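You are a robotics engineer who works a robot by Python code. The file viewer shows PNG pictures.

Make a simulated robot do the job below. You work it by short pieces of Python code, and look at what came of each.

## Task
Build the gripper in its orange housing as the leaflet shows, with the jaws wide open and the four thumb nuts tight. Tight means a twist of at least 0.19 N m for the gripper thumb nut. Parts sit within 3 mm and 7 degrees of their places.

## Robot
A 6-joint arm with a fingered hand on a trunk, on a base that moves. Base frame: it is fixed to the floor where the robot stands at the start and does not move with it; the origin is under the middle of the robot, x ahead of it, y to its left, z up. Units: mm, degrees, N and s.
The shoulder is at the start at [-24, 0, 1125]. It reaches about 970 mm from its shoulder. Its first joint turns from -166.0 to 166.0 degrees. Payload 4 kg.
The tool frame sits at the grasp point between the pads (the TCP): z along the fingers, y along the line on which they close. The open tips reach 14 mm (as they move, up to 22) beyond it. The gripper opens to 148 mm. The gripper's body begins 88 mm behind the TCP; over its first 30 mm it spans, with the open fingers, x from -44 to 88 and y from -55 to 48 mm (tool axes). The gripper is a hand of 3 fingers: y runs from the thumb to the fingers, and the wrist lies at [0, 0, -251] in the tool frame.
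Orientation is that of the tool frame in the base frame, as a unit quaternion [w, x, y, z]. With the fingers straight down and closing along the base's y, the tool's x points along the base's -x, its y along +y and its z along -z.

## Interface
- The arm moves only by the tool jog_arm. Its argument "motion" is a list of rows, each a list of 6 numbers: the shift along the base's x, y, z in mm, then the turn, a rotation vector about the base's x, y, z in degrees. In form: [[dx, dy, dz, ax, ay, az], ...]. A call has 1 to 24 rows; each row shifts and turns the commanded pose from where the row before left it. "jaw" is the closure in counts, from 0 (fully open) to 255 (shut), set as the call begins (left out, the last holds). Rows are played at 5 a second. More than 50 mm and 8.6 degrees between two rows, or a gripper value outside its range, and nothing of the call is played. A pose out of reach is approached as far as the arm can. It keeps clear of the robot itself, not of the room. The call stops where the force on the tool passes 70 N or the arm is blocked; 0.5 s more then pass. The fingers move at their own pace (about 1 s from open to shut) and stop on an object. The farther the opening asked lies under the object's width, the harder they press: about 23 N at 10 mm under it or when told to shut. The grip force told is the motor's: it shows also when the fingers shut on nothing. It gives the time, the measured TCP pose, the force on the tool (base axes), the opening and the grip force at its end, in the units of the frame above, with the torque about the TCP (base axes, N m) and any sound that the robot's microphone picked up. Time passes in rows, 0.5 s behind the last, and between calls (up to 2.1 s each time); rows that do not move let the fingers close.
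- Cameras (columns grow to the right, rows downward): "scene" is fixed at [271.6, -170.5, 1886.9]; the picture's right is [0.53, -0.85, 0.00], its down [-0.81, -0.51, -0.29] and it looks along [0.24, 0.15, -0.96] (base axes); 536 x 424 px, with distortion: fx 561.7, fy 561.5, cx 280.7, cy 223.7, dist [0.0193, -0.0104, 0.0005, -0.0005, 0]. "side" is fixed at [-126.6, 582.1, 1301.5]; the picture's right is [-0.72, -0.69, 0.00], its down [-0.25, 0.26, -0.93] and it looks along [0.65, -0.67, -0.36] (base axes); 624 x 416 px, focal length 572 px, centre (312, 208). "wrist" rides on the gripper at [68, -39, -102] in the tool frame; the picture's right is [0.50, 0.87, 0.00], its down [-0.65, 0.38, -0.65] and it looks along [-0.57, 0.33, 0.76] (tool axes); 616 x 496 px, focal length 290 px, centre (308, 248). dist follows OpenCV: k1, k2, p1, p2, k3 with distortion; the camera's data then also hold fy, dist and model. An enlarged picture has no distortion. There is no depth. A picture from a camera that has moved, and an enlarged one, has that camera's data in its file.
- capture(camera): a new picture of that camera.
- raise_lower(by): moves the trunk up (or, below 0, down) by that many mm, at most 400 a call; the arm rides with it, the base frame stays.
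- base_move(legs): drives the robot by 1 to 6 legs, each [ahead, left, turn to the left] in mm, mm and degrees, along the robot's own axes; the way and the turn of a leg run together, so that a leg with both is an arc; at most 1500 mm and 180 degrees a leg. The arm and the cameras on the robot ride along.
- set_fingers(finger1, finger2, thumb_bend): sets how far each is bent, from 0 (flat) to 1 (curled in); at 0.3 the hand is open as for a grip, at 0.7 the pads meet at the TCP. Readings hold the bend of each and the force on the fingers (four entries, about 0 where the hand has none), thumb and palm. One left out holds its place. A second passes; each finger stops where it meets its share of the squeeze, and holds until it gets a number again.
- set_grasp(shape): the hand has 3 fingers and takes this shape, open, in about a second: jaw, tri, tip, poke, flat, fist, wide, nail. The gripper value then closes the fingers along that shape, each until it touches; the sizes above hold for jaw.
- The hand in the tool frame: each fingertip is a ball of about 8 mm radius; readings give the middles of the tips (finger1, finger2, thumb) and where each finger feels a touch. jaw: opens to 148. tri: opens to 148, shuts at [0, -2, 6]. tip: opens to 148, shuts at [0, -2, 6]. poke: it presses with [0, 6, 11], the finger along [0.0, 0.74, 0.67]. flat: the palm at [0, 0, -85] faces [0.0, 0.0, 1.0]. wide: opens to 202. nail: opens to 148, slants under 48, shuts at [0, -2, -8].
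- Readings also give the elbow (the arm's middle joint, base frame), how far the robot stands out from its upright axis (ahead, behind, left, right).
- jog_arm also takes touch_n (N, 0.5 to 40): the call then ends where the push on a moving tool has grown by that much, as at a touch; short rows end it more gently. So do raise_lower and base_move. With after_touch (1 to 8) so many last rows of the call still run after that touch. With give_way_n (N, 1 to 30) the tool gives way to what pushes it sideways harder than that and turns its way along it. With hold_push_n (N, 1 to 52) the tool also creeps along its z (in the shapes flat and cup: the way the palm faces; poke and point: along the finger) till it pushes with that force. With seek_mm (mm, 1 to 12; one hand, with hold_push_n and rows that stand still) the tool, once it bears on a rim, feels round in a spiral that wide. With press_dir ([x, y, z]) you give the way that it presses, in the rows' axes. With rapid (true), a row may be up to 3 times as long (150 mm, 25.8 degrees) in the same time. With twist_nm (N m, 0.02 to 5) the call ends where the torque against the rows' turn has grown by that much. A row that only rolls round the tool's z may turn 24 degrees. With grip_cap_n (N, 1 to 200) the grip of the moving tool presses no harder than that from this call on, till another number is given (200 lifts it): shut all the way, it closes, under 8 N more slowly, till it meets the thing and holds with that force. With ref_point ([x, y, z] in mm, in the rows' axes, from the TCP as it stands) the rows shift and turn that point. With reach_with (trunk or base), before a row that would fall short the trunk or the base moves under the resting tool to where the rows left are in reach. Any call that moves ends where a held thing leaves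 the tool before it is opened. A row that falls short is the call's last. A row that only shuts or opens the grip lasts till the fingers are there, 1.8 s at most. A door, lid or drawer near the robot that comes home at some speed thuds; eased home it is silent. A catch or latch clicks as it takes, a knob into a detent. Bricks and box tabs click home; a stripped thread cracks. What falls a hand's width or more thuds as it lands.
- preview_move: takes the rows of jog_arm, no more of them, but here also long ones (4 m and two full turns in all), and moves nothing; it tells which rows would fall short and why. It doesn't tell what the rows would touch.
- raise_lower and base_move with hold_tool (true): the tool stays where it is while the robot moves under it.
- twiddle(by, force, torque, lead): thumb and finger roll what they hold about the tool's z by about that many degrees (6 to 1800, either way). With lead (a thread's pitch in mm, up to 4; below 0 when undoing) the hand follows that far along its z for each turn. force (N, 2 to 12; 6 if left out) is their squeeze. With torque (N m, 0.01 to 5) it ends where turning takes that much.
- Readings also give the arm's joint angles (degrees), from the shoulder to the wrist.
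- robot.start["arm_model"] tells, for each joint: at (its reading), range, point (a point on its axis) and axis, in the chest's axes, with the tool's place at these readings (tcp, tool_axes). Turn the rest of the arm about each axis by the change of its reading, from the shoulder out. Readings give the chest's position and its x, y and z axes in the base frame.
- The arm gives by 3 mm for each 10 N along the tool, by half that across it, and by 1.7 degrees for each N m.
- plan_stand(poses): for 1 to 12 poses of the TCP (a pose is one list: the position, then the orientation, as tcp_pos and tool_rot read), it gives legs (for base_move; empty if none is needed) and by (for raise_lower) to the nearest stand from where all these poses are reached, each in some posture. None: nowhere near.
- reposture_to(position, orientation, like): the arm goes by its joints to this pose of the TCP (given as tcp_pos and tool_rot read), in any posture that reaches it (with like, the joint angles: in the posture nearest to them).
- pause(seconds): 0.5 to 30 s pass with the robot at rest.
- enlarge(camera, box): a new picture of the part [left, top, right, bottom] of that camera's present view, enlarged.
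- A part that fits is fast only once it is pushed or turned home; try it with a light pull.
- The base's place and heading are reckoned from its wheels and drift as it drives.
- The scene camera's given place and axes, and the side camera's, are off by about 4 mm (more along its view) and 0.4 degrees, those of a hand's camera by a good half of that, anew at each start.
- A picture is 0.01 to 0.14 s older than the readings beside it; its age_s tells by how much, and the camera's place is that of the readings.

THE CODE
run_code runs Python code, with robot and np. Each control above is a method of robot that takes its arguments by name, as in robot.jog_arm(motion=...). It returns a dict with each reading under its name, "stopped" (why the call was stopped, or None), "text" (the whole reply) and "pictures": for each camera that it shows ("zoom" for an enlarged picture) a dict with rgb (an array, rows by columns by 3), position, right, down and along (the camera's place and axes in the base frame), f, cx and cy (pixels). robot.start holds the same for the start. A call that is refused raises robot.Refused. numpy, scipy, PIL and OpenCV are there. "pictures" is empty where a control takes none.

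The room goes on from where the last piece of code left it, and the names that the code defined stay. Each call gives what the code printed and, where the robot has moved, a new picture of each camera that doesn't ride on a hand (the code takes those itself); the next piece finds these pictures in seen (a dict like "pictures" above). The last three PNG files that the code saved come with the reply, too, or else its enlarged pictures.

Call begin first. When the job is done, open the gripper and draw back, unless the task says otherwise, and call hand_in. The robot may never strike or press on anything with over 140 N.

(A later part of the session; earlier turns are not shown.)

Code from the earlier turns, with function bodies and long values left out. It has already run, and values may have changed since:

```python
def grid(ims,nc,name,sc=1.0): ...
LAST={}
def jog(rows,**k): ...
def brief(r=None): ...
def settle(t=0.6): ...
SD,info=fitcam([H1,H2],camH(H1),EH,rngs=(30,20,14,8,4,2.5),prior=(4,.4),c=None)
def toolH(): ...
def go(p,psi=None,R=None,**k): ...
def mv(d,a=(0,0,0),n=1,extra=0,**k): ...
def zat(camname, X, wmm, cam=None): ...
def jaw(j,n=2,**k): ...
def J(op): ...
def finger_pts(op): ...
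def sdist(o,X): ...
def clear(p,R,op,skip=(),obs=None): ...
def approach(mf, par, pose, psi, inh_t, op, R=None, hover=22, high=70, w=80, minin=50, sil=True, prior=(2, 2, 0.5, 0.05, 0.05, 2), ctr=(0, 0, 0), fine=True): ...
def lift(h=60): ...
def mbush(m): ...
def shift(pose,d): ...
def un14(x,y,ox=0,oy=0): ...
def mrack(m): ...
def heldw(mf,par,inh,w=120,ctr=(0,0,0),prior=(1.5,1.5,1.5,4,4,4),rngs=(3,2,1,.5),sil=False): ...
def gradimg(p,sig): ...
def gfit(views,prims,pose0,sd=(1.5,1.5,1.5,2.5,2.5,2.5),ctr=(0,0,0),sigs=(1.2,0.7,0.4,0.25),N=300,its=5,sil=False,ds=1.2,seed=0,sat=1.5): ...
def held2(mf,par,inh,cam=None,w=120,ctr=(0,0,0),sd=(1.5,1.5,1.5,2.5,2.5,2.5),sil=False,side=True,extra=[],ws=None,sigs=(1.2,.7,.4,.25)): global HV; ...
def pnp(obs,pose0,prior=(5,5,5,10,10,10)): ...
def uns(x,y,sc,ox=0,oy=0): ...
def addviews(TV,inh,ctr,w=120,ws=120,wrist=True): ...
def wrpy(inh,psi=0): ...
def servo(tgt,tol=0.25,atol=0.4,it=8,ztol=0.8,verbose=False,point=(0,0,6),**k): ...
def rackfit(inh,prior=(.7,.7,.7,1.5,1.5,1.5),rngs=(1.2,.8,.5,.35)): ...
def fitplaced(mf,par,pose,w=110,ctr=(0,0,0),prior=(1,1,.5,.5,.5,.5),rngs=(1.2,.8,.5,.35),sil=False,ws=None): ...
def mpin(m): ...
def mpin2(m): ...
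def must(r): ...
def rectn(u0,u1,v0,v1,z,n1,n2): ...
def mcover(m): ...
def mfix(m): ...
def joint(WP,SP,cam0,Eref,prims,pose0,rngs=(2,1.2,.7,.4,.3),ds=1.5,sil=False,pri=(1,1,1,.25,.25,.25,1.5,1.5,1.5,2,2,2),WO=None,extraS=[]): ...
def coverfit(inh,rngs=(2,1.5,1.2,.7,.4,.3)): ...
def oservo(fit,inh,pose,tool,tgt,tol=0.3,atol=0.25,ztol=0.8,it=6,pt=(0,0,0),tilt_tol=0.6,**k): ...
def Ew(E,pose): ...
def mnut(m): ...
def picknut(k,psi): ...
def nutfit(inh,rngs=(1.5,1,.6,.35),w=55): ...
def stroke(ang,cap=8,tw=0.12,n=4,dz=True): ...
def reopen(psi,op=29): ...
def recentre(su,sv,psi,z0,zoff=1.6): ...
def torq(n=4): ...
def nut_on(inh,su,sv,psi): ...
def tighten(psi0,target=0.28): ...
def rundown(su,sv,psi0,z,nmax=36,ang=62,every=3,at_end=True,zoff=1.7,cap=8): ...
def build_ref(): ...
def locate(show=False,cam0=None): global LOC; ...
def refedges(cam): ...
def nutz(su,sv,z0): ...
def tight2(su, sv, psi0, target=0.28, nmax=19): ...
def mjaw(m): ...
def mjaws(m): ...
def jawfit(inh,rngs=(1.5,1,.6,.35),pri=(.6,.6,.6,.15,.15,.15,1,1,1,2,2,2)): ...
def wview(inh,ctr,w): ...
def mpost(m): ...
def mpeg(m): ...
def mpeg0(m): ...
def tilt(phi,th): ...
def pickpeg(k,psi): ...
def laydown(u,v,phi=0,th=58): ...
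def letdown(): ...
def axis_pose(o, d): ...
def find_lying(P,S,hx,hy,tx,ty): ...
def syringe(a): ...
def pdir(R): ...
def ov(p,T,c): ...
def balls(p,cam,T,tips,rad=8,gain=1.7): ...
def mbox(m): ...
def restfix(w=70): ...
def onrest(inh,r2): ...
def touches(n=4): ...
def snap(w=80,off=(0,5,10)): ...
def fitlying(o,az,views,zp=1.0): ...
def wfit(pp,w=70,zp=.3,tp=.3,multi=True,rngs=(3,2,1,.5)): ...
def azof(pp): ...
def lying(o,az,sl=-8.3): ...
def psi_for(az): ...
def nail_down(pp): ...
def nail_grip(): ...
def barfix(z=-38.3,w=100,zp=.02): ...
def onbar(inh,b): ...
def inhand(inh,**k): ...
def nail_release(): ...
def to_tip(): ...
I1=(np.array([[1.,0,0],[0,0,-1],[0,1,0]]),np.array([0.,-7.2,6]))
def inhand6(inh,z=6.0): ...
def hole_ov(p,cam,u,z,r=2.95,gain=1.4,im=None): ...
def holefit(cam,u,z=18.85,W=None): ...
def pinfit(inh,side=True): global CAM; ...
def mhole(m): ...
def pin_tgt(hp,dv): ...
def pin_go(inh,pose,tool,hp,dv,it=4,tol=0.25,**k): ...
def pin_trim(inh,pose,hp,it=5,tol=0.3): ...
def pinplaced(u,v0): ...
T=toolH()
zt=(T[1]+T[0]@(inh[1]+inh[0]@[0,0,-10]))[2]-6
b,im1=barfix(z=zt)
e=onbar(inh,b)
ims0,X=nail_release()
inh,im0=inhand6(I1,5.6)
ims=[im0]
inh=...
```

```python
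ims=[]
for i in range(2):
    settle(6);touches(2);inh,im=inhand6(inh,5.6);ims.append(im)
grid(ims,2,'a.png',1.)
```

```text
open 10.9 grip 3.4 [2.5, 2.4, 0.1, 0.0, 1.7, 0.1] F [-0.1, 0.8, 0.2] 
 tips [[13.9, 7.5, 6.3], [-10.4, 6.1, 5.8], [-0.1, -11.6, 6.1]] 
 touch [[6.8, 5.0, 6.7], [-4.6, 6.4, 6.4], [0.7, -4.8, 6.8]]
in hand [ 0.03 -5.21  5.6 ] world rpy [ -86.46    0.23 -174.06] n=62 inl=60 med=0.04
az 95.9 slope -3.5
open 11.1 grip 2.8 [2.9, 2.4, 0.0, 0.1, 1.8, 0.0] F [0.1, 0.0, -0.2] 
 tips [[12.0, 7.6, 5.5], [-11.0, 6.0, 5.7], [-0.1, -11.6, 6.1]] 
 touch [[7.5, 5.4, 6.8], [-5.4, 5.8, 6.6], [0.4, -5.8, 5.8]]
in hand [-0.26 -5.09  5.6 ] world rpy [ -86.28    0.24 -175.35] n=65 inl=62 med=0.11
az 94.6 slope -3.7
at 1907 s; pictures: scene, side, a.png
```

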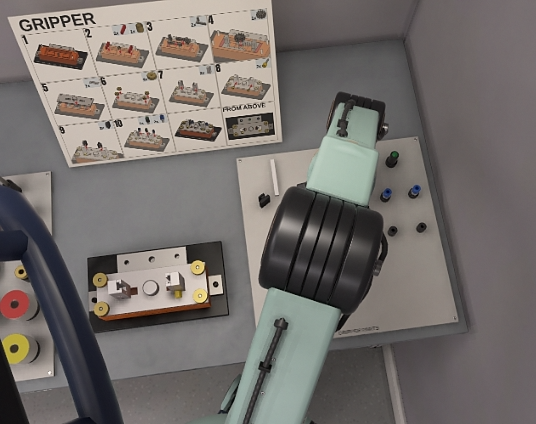

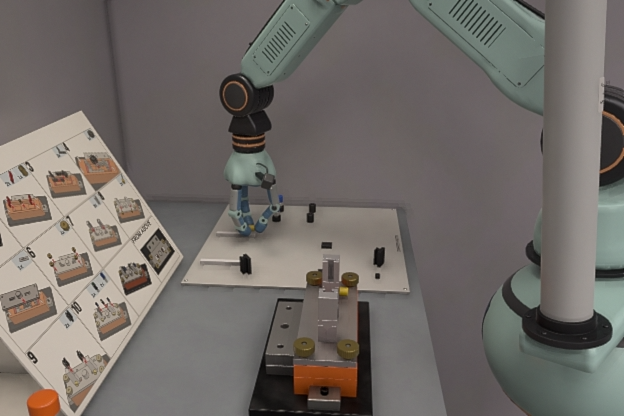

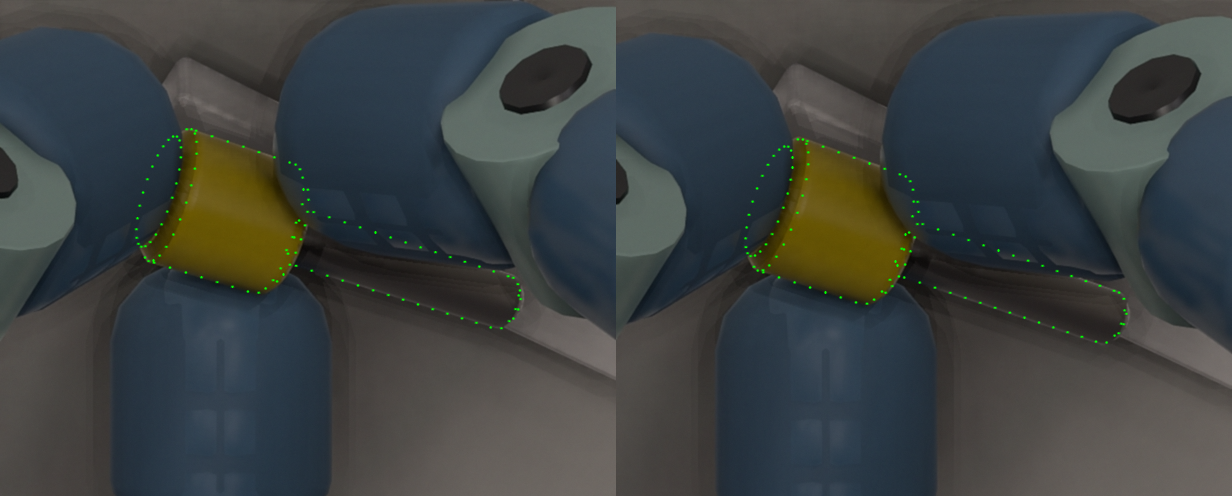

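```python
mv([0,0,0],[0,0,-4],n=2)
inh,im0=inhand6(inh,5.8)
for k in range(3):
    b,im1=barfix(z=toolH()[1][2]-5.8-6-3.8);e=onbar(inh,b)
    if abs(e[0])<0.6 and abs(e[1])<1.3: break
    mv([e[0]*.7,e[1]*.7,0])
r=mv([0,0,-6],n=12,touch_n=1.0);brief()
inh,im0=inhand6(inh,5.8);T=toolH();zt=(T[1]+T[0]@(inh[1]+inh[0]@[0,0,-10]))[2]-6;print('top',zt)
b,im1=barfix(z=zt);e=onbar(inh,b)
grid([im0,im1,zat('side',[359,170,-33],70)['rgb']],3,'a.png',1.)
```

```text
in hand [-0.39 -4.95  5.8 ] world rpy [ -86.24    0.28 -179.49] n=64 inl=62 med=0.11
az 90.5 slope -3.8
tool [360.65 163.59 -21.79] tilt [0.28 0.14] psi -94.10 bar t=[360.55 196.47 -37.39] rpy=[ 0.    0.   -0.18] n=78 inl=61 med=0.11
err [-0.21 -0.35 -3.4 ] az 90.5 slope -3.8
pos [655.2 -62.1 876.5] rpy [  0.26  -0.25 -54.26] F [-0.2, -0.7, 0.1] T [-0.01, 0.0, 0.01] open 11.4 grip 3.3 STOP:stopped in row 12: the force on the tool changed by as much as was asked; the commanded pose now lies on the row's line, as far along as the tool got
in hand [-0.64 -4.92  5.8 ] world rpy [-87.52   0.24 179.68] n=65 inl=55 med=0.04
az 89.7 slope -2.5
top -39.63908295314124
tool [360.73 163.53 -27.39] tilt [0.23 0.24] psi -94.10 bar t=[361.32 196.52 -39.64] rpy=[-0.   -0.    0.48] n=93 inl=64 med=0.11
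err [ 0.52 -0.27 -0.17] az 89.7 slope -2.5
at 1911 s; pictures: scene, side, a.png
```

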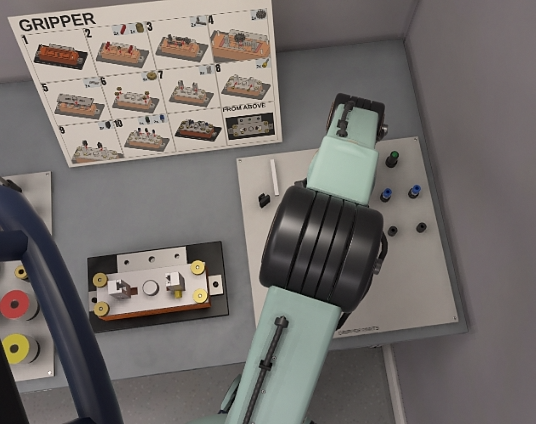

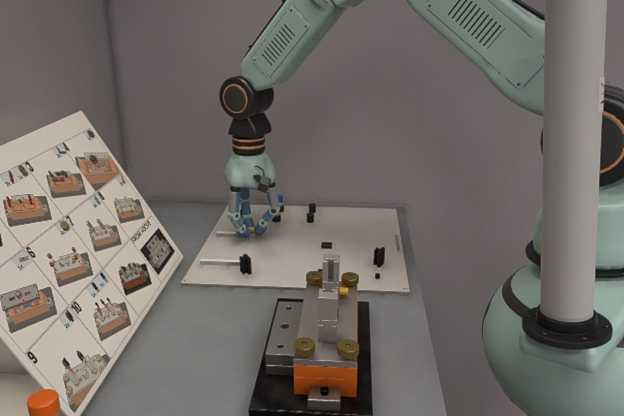

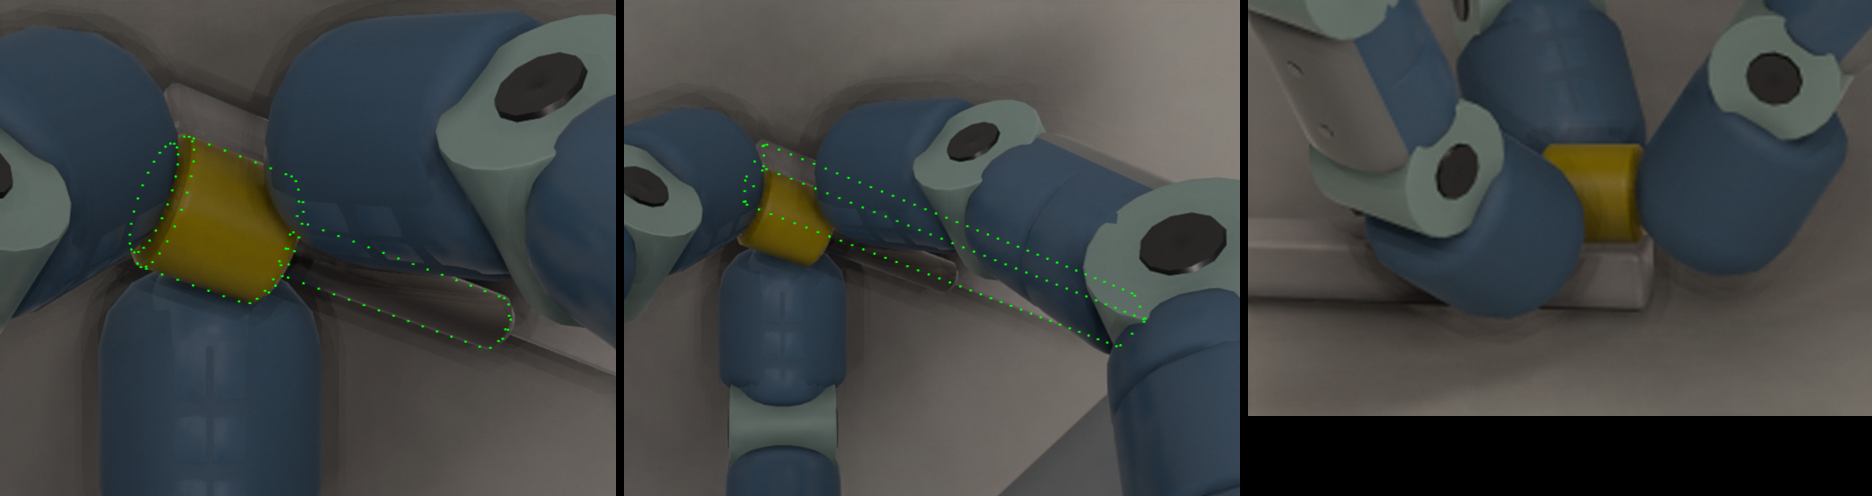

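```python
jaw(255,2,grip_cap_n=1.5)
for op in(14,17,22): jaw(J(op),3);print(op,LAST['opening'],LAST['contact_force'])
mv([0,-1.8,0.9],[0,0,4],n=3,touch_n=2)
pp=lying([360.5,158,-32],90,0)
for k in range(4):
    T=toolH();pp=(pp[0],np.array([pp[1][0],pp[1][1],T[1][2]-5.7]))
    pp,im=wfit(pp,w=60,zp=.05,tp=.3,multi=(k==0));e=pp[1]+T[0]@[0,7.4,0]-T[1]
    if np.abs(e[:2]).max()<0.4 or k==3: break
    mv([e[0]*.7,e[1]*.7,0],touch_n=2)
grid([im,balls(zat('side',[359,170,-33],70),SD,T,LAST['fingertips'],6.4,1.4)],2,'a.png',1.)
```

```text
14 12.8 [-0.2, 0.7, 0.4]
17 16.6 [0.1, -0.3, 0.0]
22 22.1 [0.1, -0.3, 0.4]
tool [359.62 160.8  -26.59] tilt [0.13 0.19] psi -90.15 | pin [359.9  157.61 -32.29] az 90.3 slope -0.2 n=181 inl=169 med=0.07 in tool [-0.27 -3.21  5.69]
tool [360.16 164.26 -26.49] tilt [0.13 0.19] psi -90.15 | pin [359.82 157.86 -32.19] az 90.1 slope -0.4 n=185 inl=177 med=0.09 in tool [ 0.34 -6.42  5.68]
tool [360.96 166.46 -25.19] tilt [0.13 0.19] psi -90.15 | pin [360.64 159.28 -30.89] az 90.1 slope -0.5 n=185 inl=177 med=0.08 in tool [ 0.32 -7.2   5.67]
at 1916 s; pictures: scene, side, a.png
```

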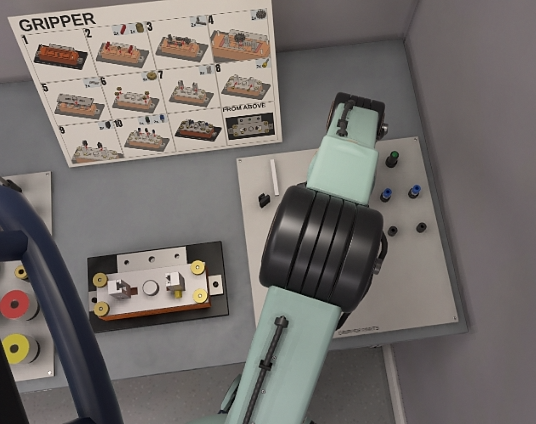

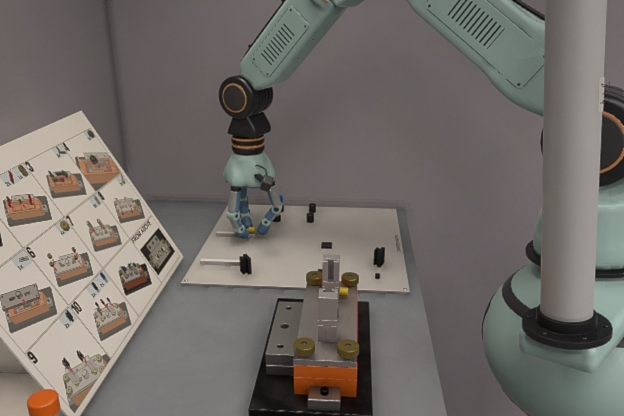

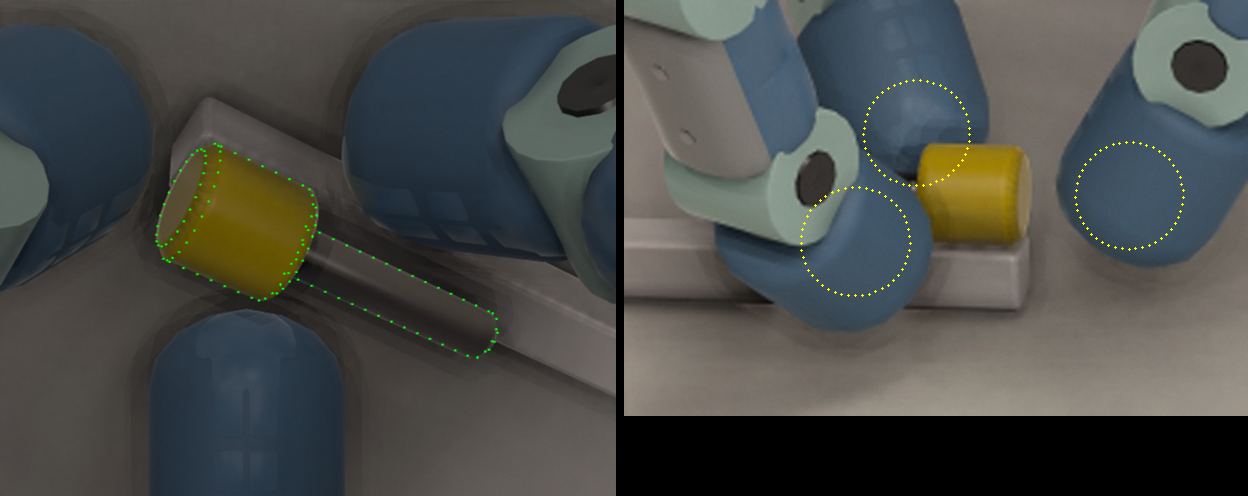

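```python
jaw(J(17),3,grip_cap_n=4);r=jaw(J(13.4),3);print(r['opening'],r['finger forces'],r['fingertips'])
r=jaw(J(9.6),4);touches(3)
inh,im0=inhand6(I1,5.7);ims=[im0]
if min(LAST['finger forces'][0],LAST['finger forces'][1],LAST['finger forces'][4])>1:
    r=mv([0,0,4],n=3);touches(2);inh,im=inhand6(inh,5.7);ims.append(im)
    settle(8);touches(2);inh,im=inhand6(inh,5.7);ims.append(im)
grid(ims,3,'a.png',1.)
```

```text
17.6 [1.5, 1.4, 0.0, 0.1, 1.2, 0.0] [[10.7, 6.4, 4.4], [-10.9, 7.1, 3.5], [0.5, -13.7, 5.5]]
open 17.1 grip 3.8 [2.0, 2.1, 0.0, 0.0, 1.4, 0.0] F [0.7, 0.0, 0.7] 
 tips [[10.7, 6.4, 4.4], [-11.2, 6.2, 3.7], [0.5, -13.7, 5.5]] 
 touch [[5.1, 4.4, 6.0], [-6.0, 3.9, 7.1], [-0.3, -8.1, 4.9]]
in hand [ 0.4 -7.6  5.7] world rpy [-88.37   0.13 179.59] n=65 inl=61 med=0.05
az 89.6 slope -1.6
open 15.9 grip 4.2 [1.9, 2.0, 0.0, 0.0, 1.6, 0.1] F [-0.2, -0.8, -0.4] 
 tips [[10.6, 6.2, 4.2], [-10.1, 6.6, 4.6], [0.5, -13.7, 5.5]] 
 touch [[4.6, 3.7, 6.2], [-5.9, 3.4, 7.2], [0.0, -7.9, 5.6]]
in hand [ 0.85 -8.13  5.7 ] world rpy [-85.56   0.14 177.74] n=59 inl=54 med=0.04
az 87.7 slope -4.4
open 16.7 grip 3.8 [1.4, 1.7, 0.1, 0.1, 1.5, 0.0] F [0.6, -0.6, 0.7] 
 tips [[10.2, 5.1, 4.1], [-10.6, 6.6, 3.9], [-0.5, -14.3, 4.9]] 
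 touch [[3.8, 4.2, 6.3], [-6.4, 3.6, 6.2], [-0.6, -8.3, 5.7]]
in hand [ 0.72 -8.31  5.7 ] world rpy [-83.66   0.15 177.37] n=56 inl=48 med=0.03
az 87.4 slope -6.3
at 1931 s; pictures: scene, side, a.png
```

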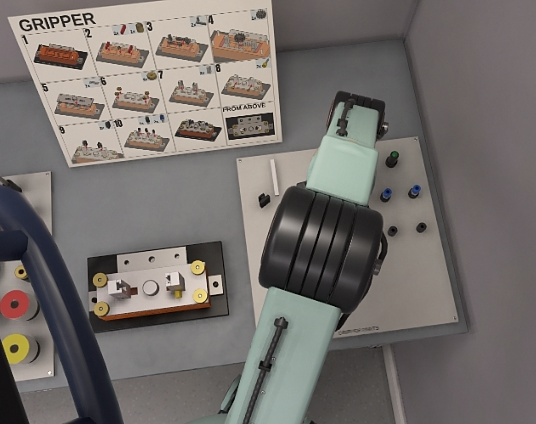

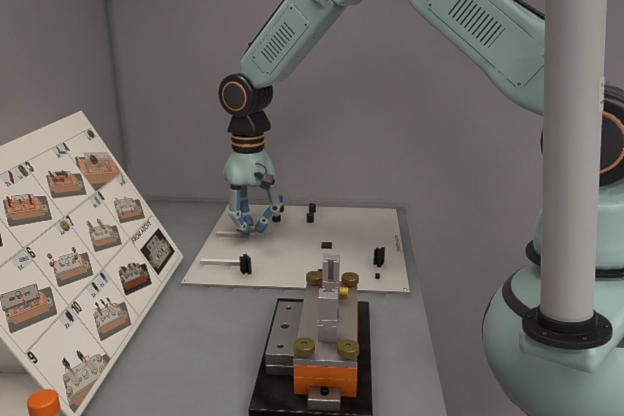

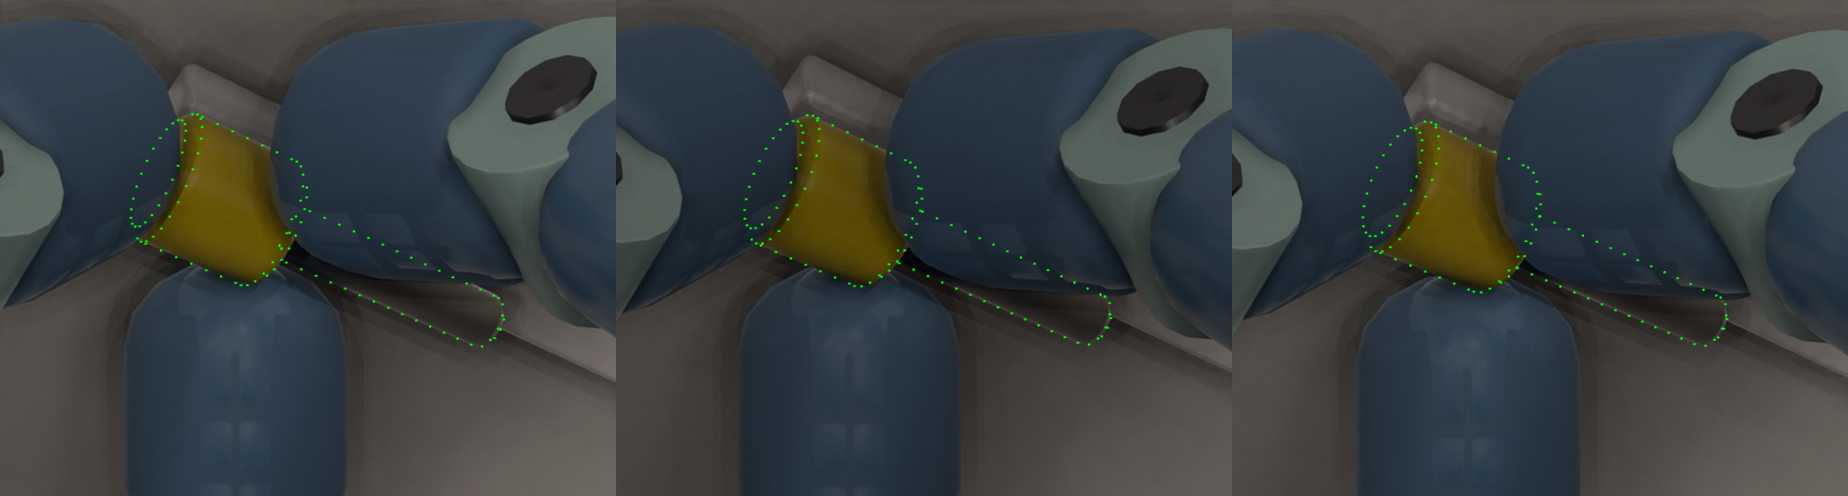

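```python
r=mv([0,0,-6],n=12,touch_n=1.0);brief();touches(1)
inh,im0=inhand6(inh,5.7);T=toolH();zt=(T[1]+T[0]@(inh[1]+inh[0]@[0,0,-10]))[2]-6;print('top',zt)
b,im1=barfix(z=zt);e=onbar(inh,b)
ims=[im0]
if abs(e[0])<1.8:
    jaw(255,2,grip_cap_n=1.5)
    for op in(17,21,25): jaw(J(op),3);print(op,LAST['opening'],LAST['contact_force'],LAST['fingertips'])
    T=toolH();pp=lying(T[1]+T[0]@[0.5,-8,5.7],89,0)
    pp,im=wfit(pp,w=60,zp=.05,tp=3);ims+=[im,balls(zat('side',[359,170,-33],70),SD,T,LAST['fingertips'],6.4,1.4)]
grid(ims,3,'a.png',1.)
```

```text
pos [656.2 -59.3 879.7] rpy [  0.2   -0.16 -50.31] F [0.7, -0.6, 0.4] T [0.01, -0.04, -0.01] open 16.7 grip 3.9 STOP:stopped in row 8: the force on the tool changed by as much as was asked; the commanded pose now lies on the row's line, as far along as the tool got
open 16.7 grip 3.6 [1.6, 1.9, 0.0, 0.0, 1.5, 0.0] F [0.1, -0.3, 0.7] 
 tips [[10.2, 5.1, 4.1], [-10.6, 6.6, 3.9], [-0.6, -15.0, 4.7]] 
 touch [[3.5, 4.2, 5.8], [-6.1, 2.8, 6.1], [-0.3, -7.9, 5.9]]
in hand [ 0.66 -8.06  5.7 ] world rpy [-83.25   0.16 176.16] n=53 inl=49 med=0.06
az 86.1 slope -6.8
top -37.09514920721096
tool [359.22 166.09 -24.19] tilt [0.13 0.19] psi -90.15 bar t=[358.6 196.3 -37.1] rpy=[-0.    0.    0.13] n=93 inl=75 med=0.12
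err [-0.28  0.11 -0.47] az 86.1 slope -6.8
17 15.7 [-0.6, -0.8, 1.3] [[12.1, 7.7, 5.3], [-12.9, 6.4, 5.0], [-0.6, -15.5, 4.3]]
21 21.5 [-0.5, -0.2, 0.3] [[14.4, 9.3, 5.7], [-15.6, 8.7, 6.5], [0.0, -17.4, 4.9]]
25 25.9 [-0.2, -0.5, -1.0] [[17.3, 10.3, 5.7], [-17.2, 9.9, 6.0], [0.2, -20.2, 5.7]]
tool [359.28 166.17 -24.39] tilt [0.13 0.19] psi -90.15 | pin [358.01 157.3  -30.13] az 87.1 slope -1.6 n=185 inl=179 med=0.07 in tool [ 1.26 -8.89  5.7 ]
at 1937 s; pictures: scene, side, a.png
```

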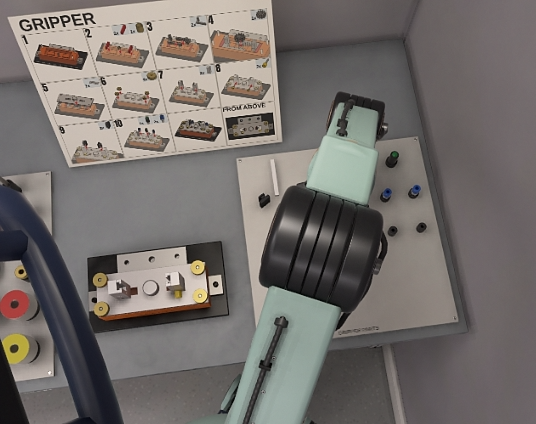

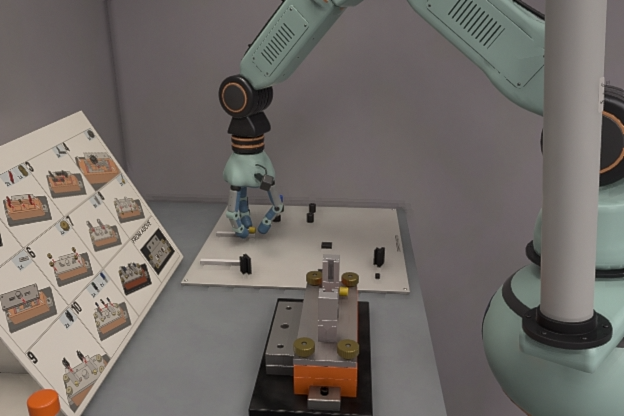

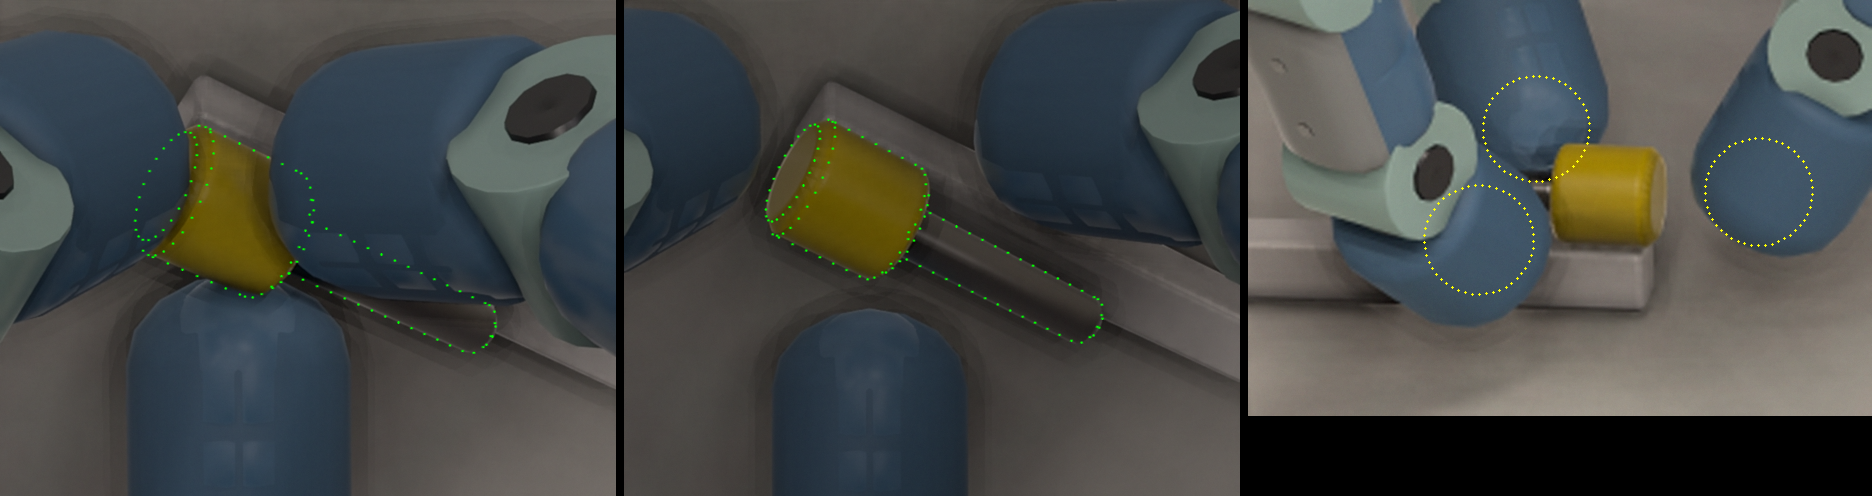

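```python
def thumb_row():
    p=zat('side',[359,170,-33],70);im=p['rgb'].astype(float);m=(im[...,2]>im[...,0]*1.25)[:,440:]
    rows=np.where(m.sum(1)>8)[0];return rows.max(),p
mv([0,0,0],[0,0,azof(pp)-90],n=1)
for k in range(6):
    row,p=thumb_row();dz=-(268-row)/7.6
    T=toolH();pp=(pp[0],np.array([pp[1][0],pp[1][1],T[1][2]-5.6+dz]))
    pp,im=wfit(pp,w=60,zp=.05,tp=.3,multi=(k==0));e=pp[1]+T[0]@[0,7.4,0]-T[1];e[2]=dz;print(row,e)
    if (np.abs(e[:2]).max()<0.4 and abs(dz)<0.35) or k==5: break
    mv(e*.7,touch_n=2)
grid([im,p['rgb']],2,'a.png',1.)
```

```text
tool [359.28 166.17 -24.39] tilt [0.33 0.29] psi -92.66 | pin [358.82 157.72 -31.43] az 87.2 slope -1.5 n=185 inl=169 med=0.05 in tool [ 0.11 -8.49  7.  ]
257 [-0.11 -1.05 -1.45]
tool [359.87 164.37 -25.69] tilt [0.33 0.29] psi -92.82 | pin [359.38 156.83 -31.55] az 87.2 slope -1.5 n=185 inl=167 med=0.05 in tool [ 0.15 -7.59  5.82]
266 [-0.12 -0.15 -0.26]
at 1938 s; pictures: scene, side, a.png
```

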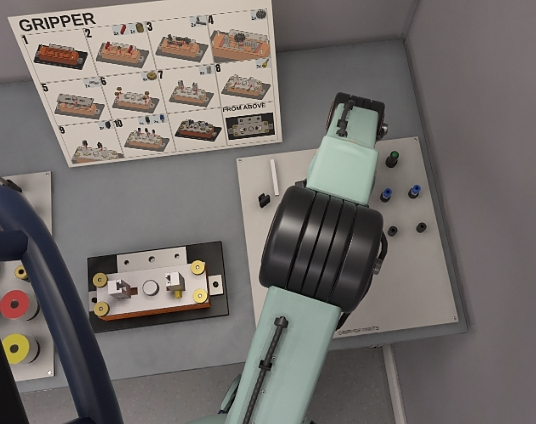

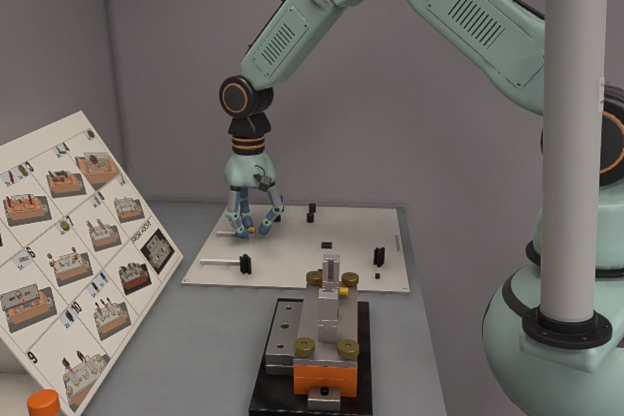

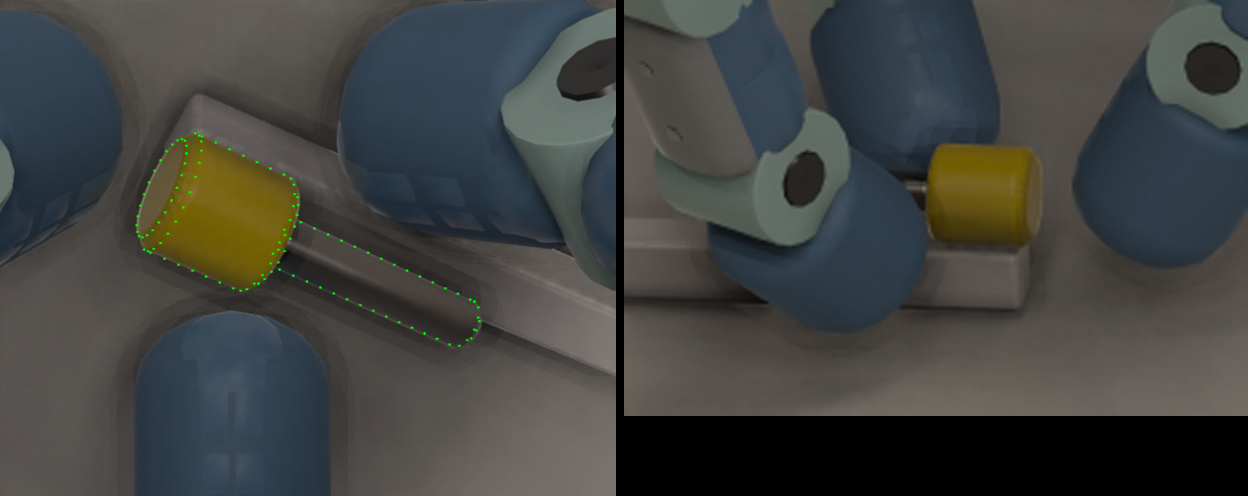

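```python
mv([0,0,-0.6]);print(thumb_row()[0])
r=jaw(255,1,grip_cap_n=3);jog([[0]*6]*2);touches(3)
inh,im0=inhand6(I1,5.5);ims=[im0]
if 10<LAST['opening']<14.5:
    r=mv([0,0,4],n=3);touches(3);inh,im=inhand6(inh,5.5);ims.append(im)
    settle(8);touches(2);inh,im=inhand6(inh,5.5);ims.append(im)
grid(ims,3,'a.png',1.)
```

```text
266
open 13.6 grip 2.9 [2.2, 2.2, 0.0, 0.1, 2.1, 0.0] F [-0.2, -1.4, -0.2] 
 tips [[11.2, 6.2, 6.6], [-11.6, 6.1, 5.2], [0.2, -14.0, 5.2]] 
 touch [[4.4, 4.2, 7.5], [-6.2, 4.0, 7.3], [-0.2, -7.6, 5.1]]
in hand [ 0.14 -7.81  5.5 ] world rpy [-88.78   0.33 176.59] n=69 inl=62 med=0.09
az 86.6 slope -1.2
open 13.6 grip 2.9 [2.1, 2.3, 0.0, 0.0, 2.1, 0.0] F [-0.1, 0.2, 0.2] 
 tips [[11.2, 6.2, 6.6], [-11.6, 6.1, 5.2], [0.2, -14.0, 5.2]] 
 touch [[4.6, 4.1, 6.7], [-5.8, 4.1, 6.9], [0.0, -8.2, 5.0]]
in hand [ 0.25 -7.85  5.5 ] world rpy [-88.12   0.33 176.23] n=69 inl=65 med=0.05
az 86.2 slope -1.9
open 12.7 grip 3.2 [2.2, 1.9, 0.1, 0.0, 2.2, 0.1] F [-0.4, 0.7, 0.3] 
 tips [[12.5, 6.2, 6.6], [-11.5, 7.1, 6.2], [0.2, -14.0, 5.2]] 
 touch [[5.9, 4.1, 7.6], [-6.6, 4.0, 7.5], [0.2, -6.9, 5.9]]
in hand [ 0.25 -7.6   5.5 ] world rpy [-86.91   0.33 178.22] n=70 inl=66 med=0.06
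az 88.2 slope -3.1
at 1952 s; pictures: scene, side, a.png
```

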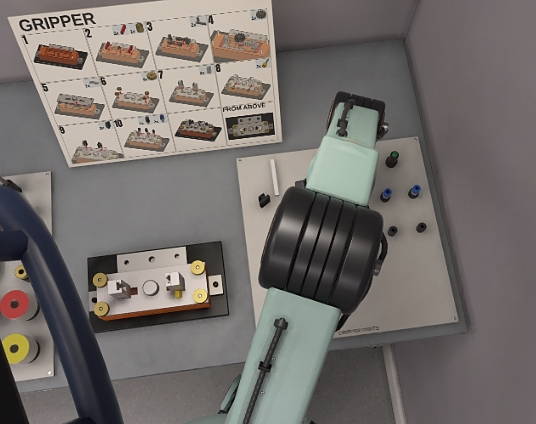

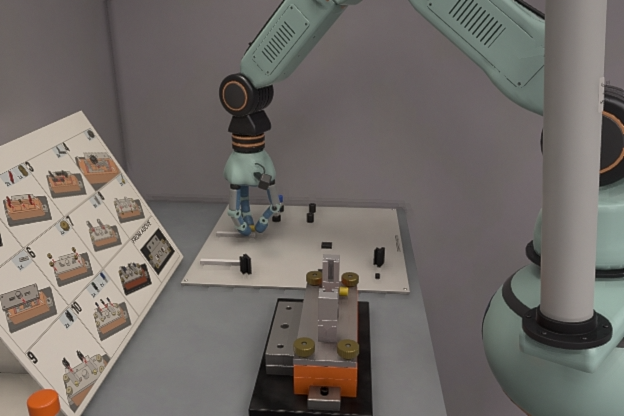

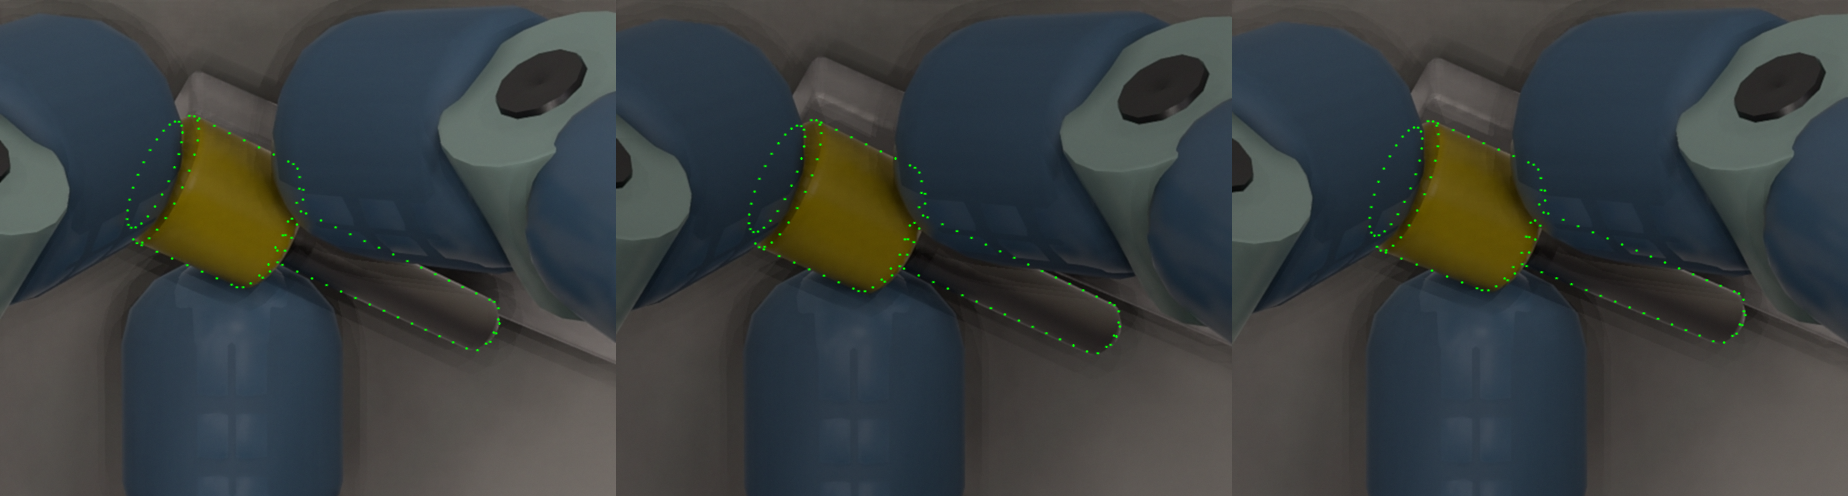

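```python
r=mv([0,0,-6],n=12,touch_n=1.0);brief();touches(1)
inh,im0=inhand6(inh,7);T=toolH();zt=(T[1]+T[0]@(inh[1]+inh[0]@[0,0,-10]))[2]-6;print('top',zt)
b,im1=barfix(z=zt);e=onbar(inh,b)
ims=[im0]
if abs(e[0])<1.8:
    jaw(255,2,grip_cap_n=1.5)
    for op in(16,20,24): jaw(J(op),3);print(op,LAST['opening'],LAST['contact_force'],LAST['fingertips'])
    print('row',thumb_row()[0])
    T=toolH();pp=lying(T[1]+T[0]@[0.3,-7.6,6.5],88,0);pp,im=wfit(pp,w=60,zp=.05,tp=2)
    mv([0,0,0],[0,0,(azof(pp)-180)-np.degrees(np.arctan2(*(T[0]@[0,-1,0])[[1,0]]))],n=1)
    for k in range(7):
        row,p=thumb_row();dz=-(278-row)/7.6
        T=toolH();pp=(pp[0],np.array([pp[1][0],pp[1][1],T[1][2]-5.6+dz]))
        pp,im=wfit(pp,w=60,zp=.05,tp=.3,multi=(k==0));e=pp[1]+T[0]@[0,7.3,0]-T[1];e[2]=dz;print(row,e)
        if (np.abs(e[:2]).max()<0.4 and abs(dz)<0.35) or k==6: break
        mv(e*.7,touch_n=2)
    ims=[im,p['rgb']]
grid(ims,2,'a.png',1.)
```

```text
pos [654.8 -60.3 878.7] rpy [  0.31  -0.36 -52.98] F [-0.1, -0.1, 1.3] T [0.01, 0.01, 0.0] open 12.9 grip 3.0 STOP:stopped in row 10: the force on the tool changed by as much as was asked; the commanded pose now lies on the row's line, as far along as the tool got
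open 12.9 grip 3.3 [2.1, 2.6, 0.1, 0.1, 2.4, 0.0] F [-0.4, 0.0, 1.0] 
 tips [[10.8, 6.0, 6.7], [-12.6, 5.5, 6.2], [0.2, -14.0, 5.2]] 
 touch [[5.4, 4.0, 7.3], [-6.2, 4.5, 6.6], [-0.4, -7.1, 5.7]]
in hand [-1.01 -6.79  7.  ] world rpy [ -86.72    0.32 -178.62] n=65 inl=47 med=0.12
az 91.4 slope -3.3
top -38.78846528545215
tool [359.09 164.38 -25.19] tilt [0.33 0.29] psi -92.82 bar t=[360.46 196.45 -38.79] rpy=[ 0.    0.   -0.27] n=107 inl=73 med=0.13
err [ 0.65  0.69 -0.23] az 91.4 slope -3.3
16 17.4 [0.6, 0.5, 0.2] [[12.5, 7.1, 6.1], [-13.1, 7.8, 6.5], [-0.4, -15.4, 4.6]]
20 19.7 [0.7, 0.2, -0.7] [[15.1, 9.6, 6.4], [-14.7, 8.7, 5.8], [-0.3, -17.6, 6.0]]
24 24.6 [1.2, 0.4, -0.4] [[17.5, 9.9, 6.0], [-16.4, 10.4, 6.3], [-0.1, -20.2, 5.7]]
row 272
tool [359.01 164.44 -25.29] tilt [0.33 0.29] psi -92.82 | pin [358.69 157.32 -31.82] az 86.6 slope -0.1 n=185 inl=165 med=0.06 in tool [ 0.01 -7.16  6.5 ]
tool [359.09 164.38 -25.29] tilt [0.23 0.24] psi -93.33 | pin [358.63 157.19 -31.68] az 86.5 slope -0.1 n=185 inl=161 med=0.07 in tool [ 0.07 -7.22  6.36]
272 [-0.04  0.11 -0.79]
tool [359.01 164.44 -25.29] tilt [0.23 0.24] psi -93.33 | pin [358.46 157.19 -31.55] az 86.5 slope -0.2 n=185 inl=161 med=0.06 in tool [ 0.16 -7.29  6.22]
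273 [-0.13  0.04 -0.66]
tool [359.41 164.76 -27.49] tilt [0.23 0.24] psi -93.33 | pin [359.04 157.63 -32.95] az 86.5 slope -0.2 n=185 inl=154 med=0.07 in tool [-0.02 -7.16  5.43]
279 [0.05 0.16 0.13]
at 1959 s; pictures: scene, side, a.png
```

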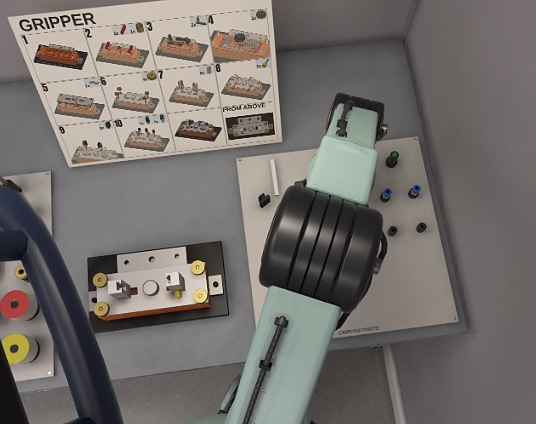

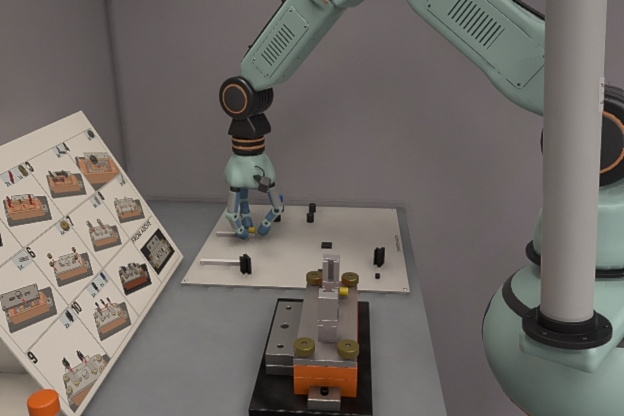

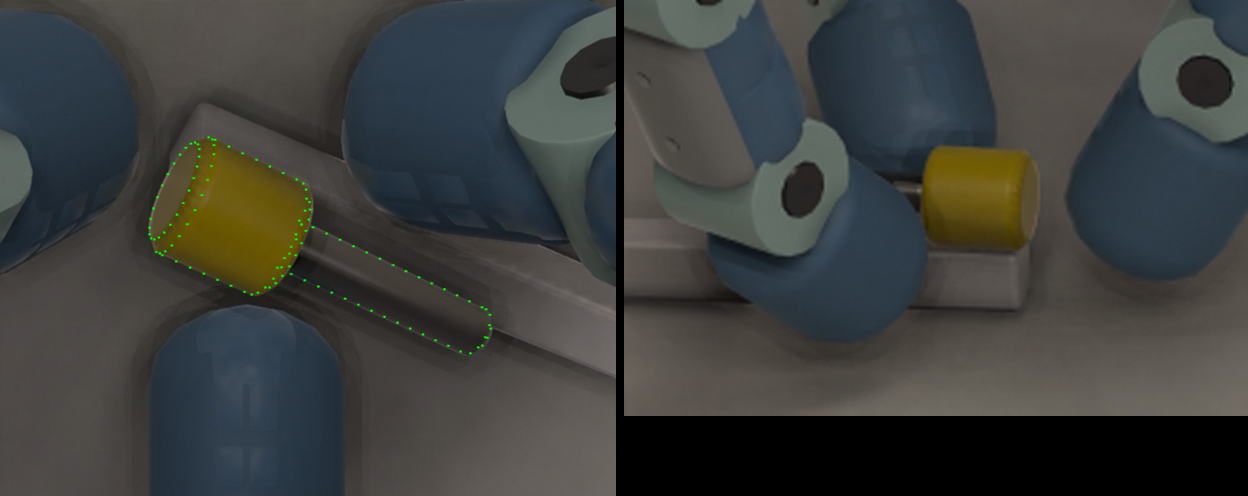

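```python
r=jaw(255,1,grip_cap_n=3);jog([[0]*6]*2);touches(4)
inh,im0=inhand6(I1,5.5);ims=[im0]
if 10<LAST['opening']<14.5:
    r=mv([0,0,4],n=3);touches(3);inh,im=inhand6(inh,5.5);ims.append(im)
    settle(8);touches(3);inh,im=inhand6(inh,5.5);ims.append(im)
grid(ims,3,'a.png',1.)
```

```text
open 12.3 grip 2.3 [2.4, 2.5, 0.0, 0.0, 2.3, 0.1] F [-0.1, 0.9, -0.1] 
 tips [[12.2, 6.6, 5.2], [-11.4, 5.6, 5.9], [0.5, -14.7, 5.8]] 
 touch [[6.3, 3.9, 6.0], [-6.1, 3.6, 6.1], [0.1, -6.9, 6.4]]
in hand [-0.16 -6.76  5.5 ] world rpy [-90.37   0.23 176.89] n=76 inl=69 med=0.06
az 86.9 slope 0.4
open 12.3 grip 2.8 [2.3, 2.4, 0.0, 0.0, 2.4, 0.1] F [-1.0, 0.1, 0.0] 
 tips [[12.2, 6.6, 5.2], [-11.4, 5.6, 5.9], [0.5, -14.7, 5.8]] 
 touch [[5.7, 4.1, 5.9], [-6.3, 4.1, 5.8], [-0.1, -7.2, 6.4]]
in hand [ 0.02 -6.84  5.5 ] world rpy [-90.31   0.23 176.74] n=77 inl=66 med=0.07
az 86.7 slope 0.3
open 12.5 grip 2.8 [2.4, 2.0, 0.1, 0.0, 2.2, 0.1] F [-0.2, 0.3, 0.1] 
 tips [[12.2, 6.6, 5.2], [-11.4, 5.6, 5.9], [0.0, -14.4, 4.7]] 
 touch [[5.8, 4.2, 5.9], [-6.3, 4.1, 6.2], [-0.1, -7.0, 6.1]]
in hand [-0.13 -6.79  5.5 ] world rpy [-90.3    0.23 176.48] n=76 inl=62 med=0.05
az 86.5 slope 0.3
at 1973 s; pictures: scene, side, a.png
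```

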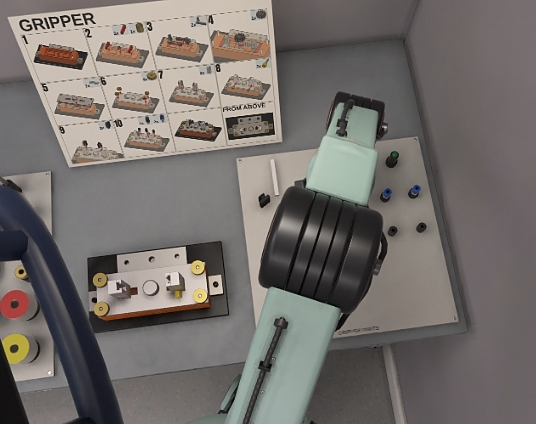

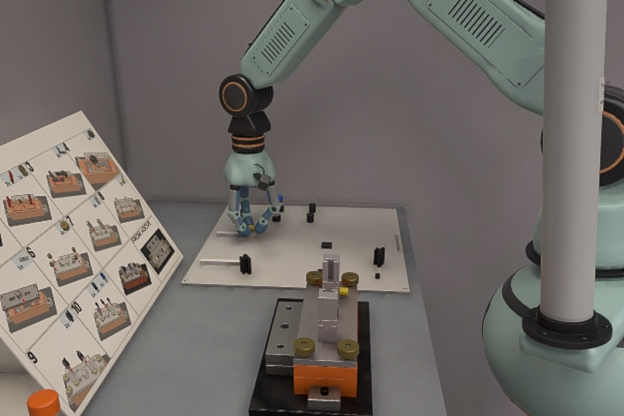

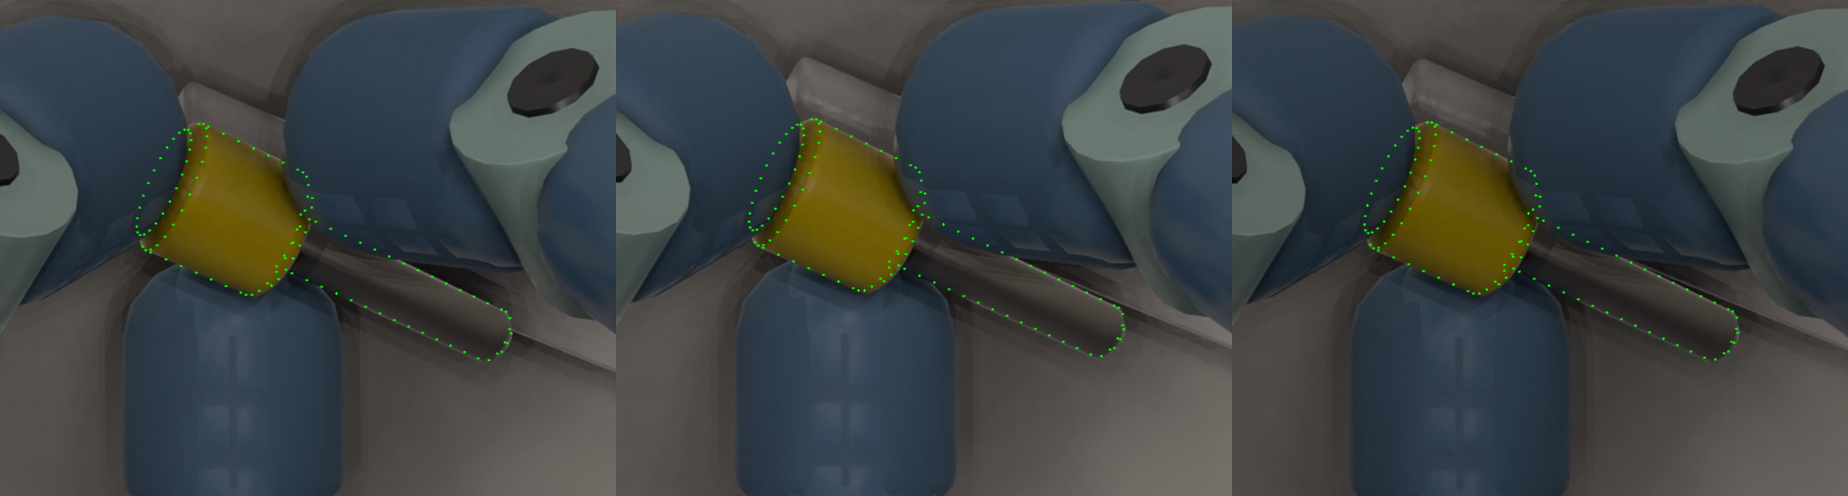

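```python
must(mv([0,0,20],n=4));must(go([330,130,50],-90,step=15));must(go([150,-58,50],-90,step=18));must(go([-47.4,-57,45],-90,step=18))
print(LAST['opening'],LAST['finger forces'],LAST.get('touch'))
must(go([-47.4,-52,25],-90,step=5,touch_n=2));brief()
inh,im0=inhand6(inh,5.5)
inh,pose,tool,ims=pinfit(inh)
hp,imh=holefit(CAM,-47.4)
W=zat('wrist',[-47.4,-14,18.8],40,CAM)
grid(ims+[hole_ov(W,CAM,-47.4,18.9)],3,'a.png',1.)
```

```text
11.7 [2.1, 2.1, 0.1, 0.1, 1.8, 0.1] [[5.4, 4.8, 5.9], [-5.1, 4.8, 5.6], [-0.2, -7.2, 6.2]]
pos [228.5 113.2 929.1] rpy [ -0.1   -0.05 -50.21] F [0.0, 0.0, 0.6] T [0.0, 0.0, 0.01] open 11.9 grip 2.9
in hand [-0.05 -6.71  5.5 ] world rpy [ -89.13    0.01 -178.34] n=76 inl=73 med=0.05
az 91.7 slope -0.9
tool [-46.81 -51.81  25.52] tilt [ 0.16 -0.09] psi -90.07 | end [-46.8  -58.75  20.07] tip [-47.99 -23.12  19.84] az 91.9 slope -0.4 n=191 inl=147 med=0.06 inh [-0.01 -6.93  5.47]
hole [-46.92 -10.9   18.93] {'r': np.float64(2.8837706591792878)} n=136 inl=136 med=0.03
at 1984 s; pictures: scene, side, a.png
```

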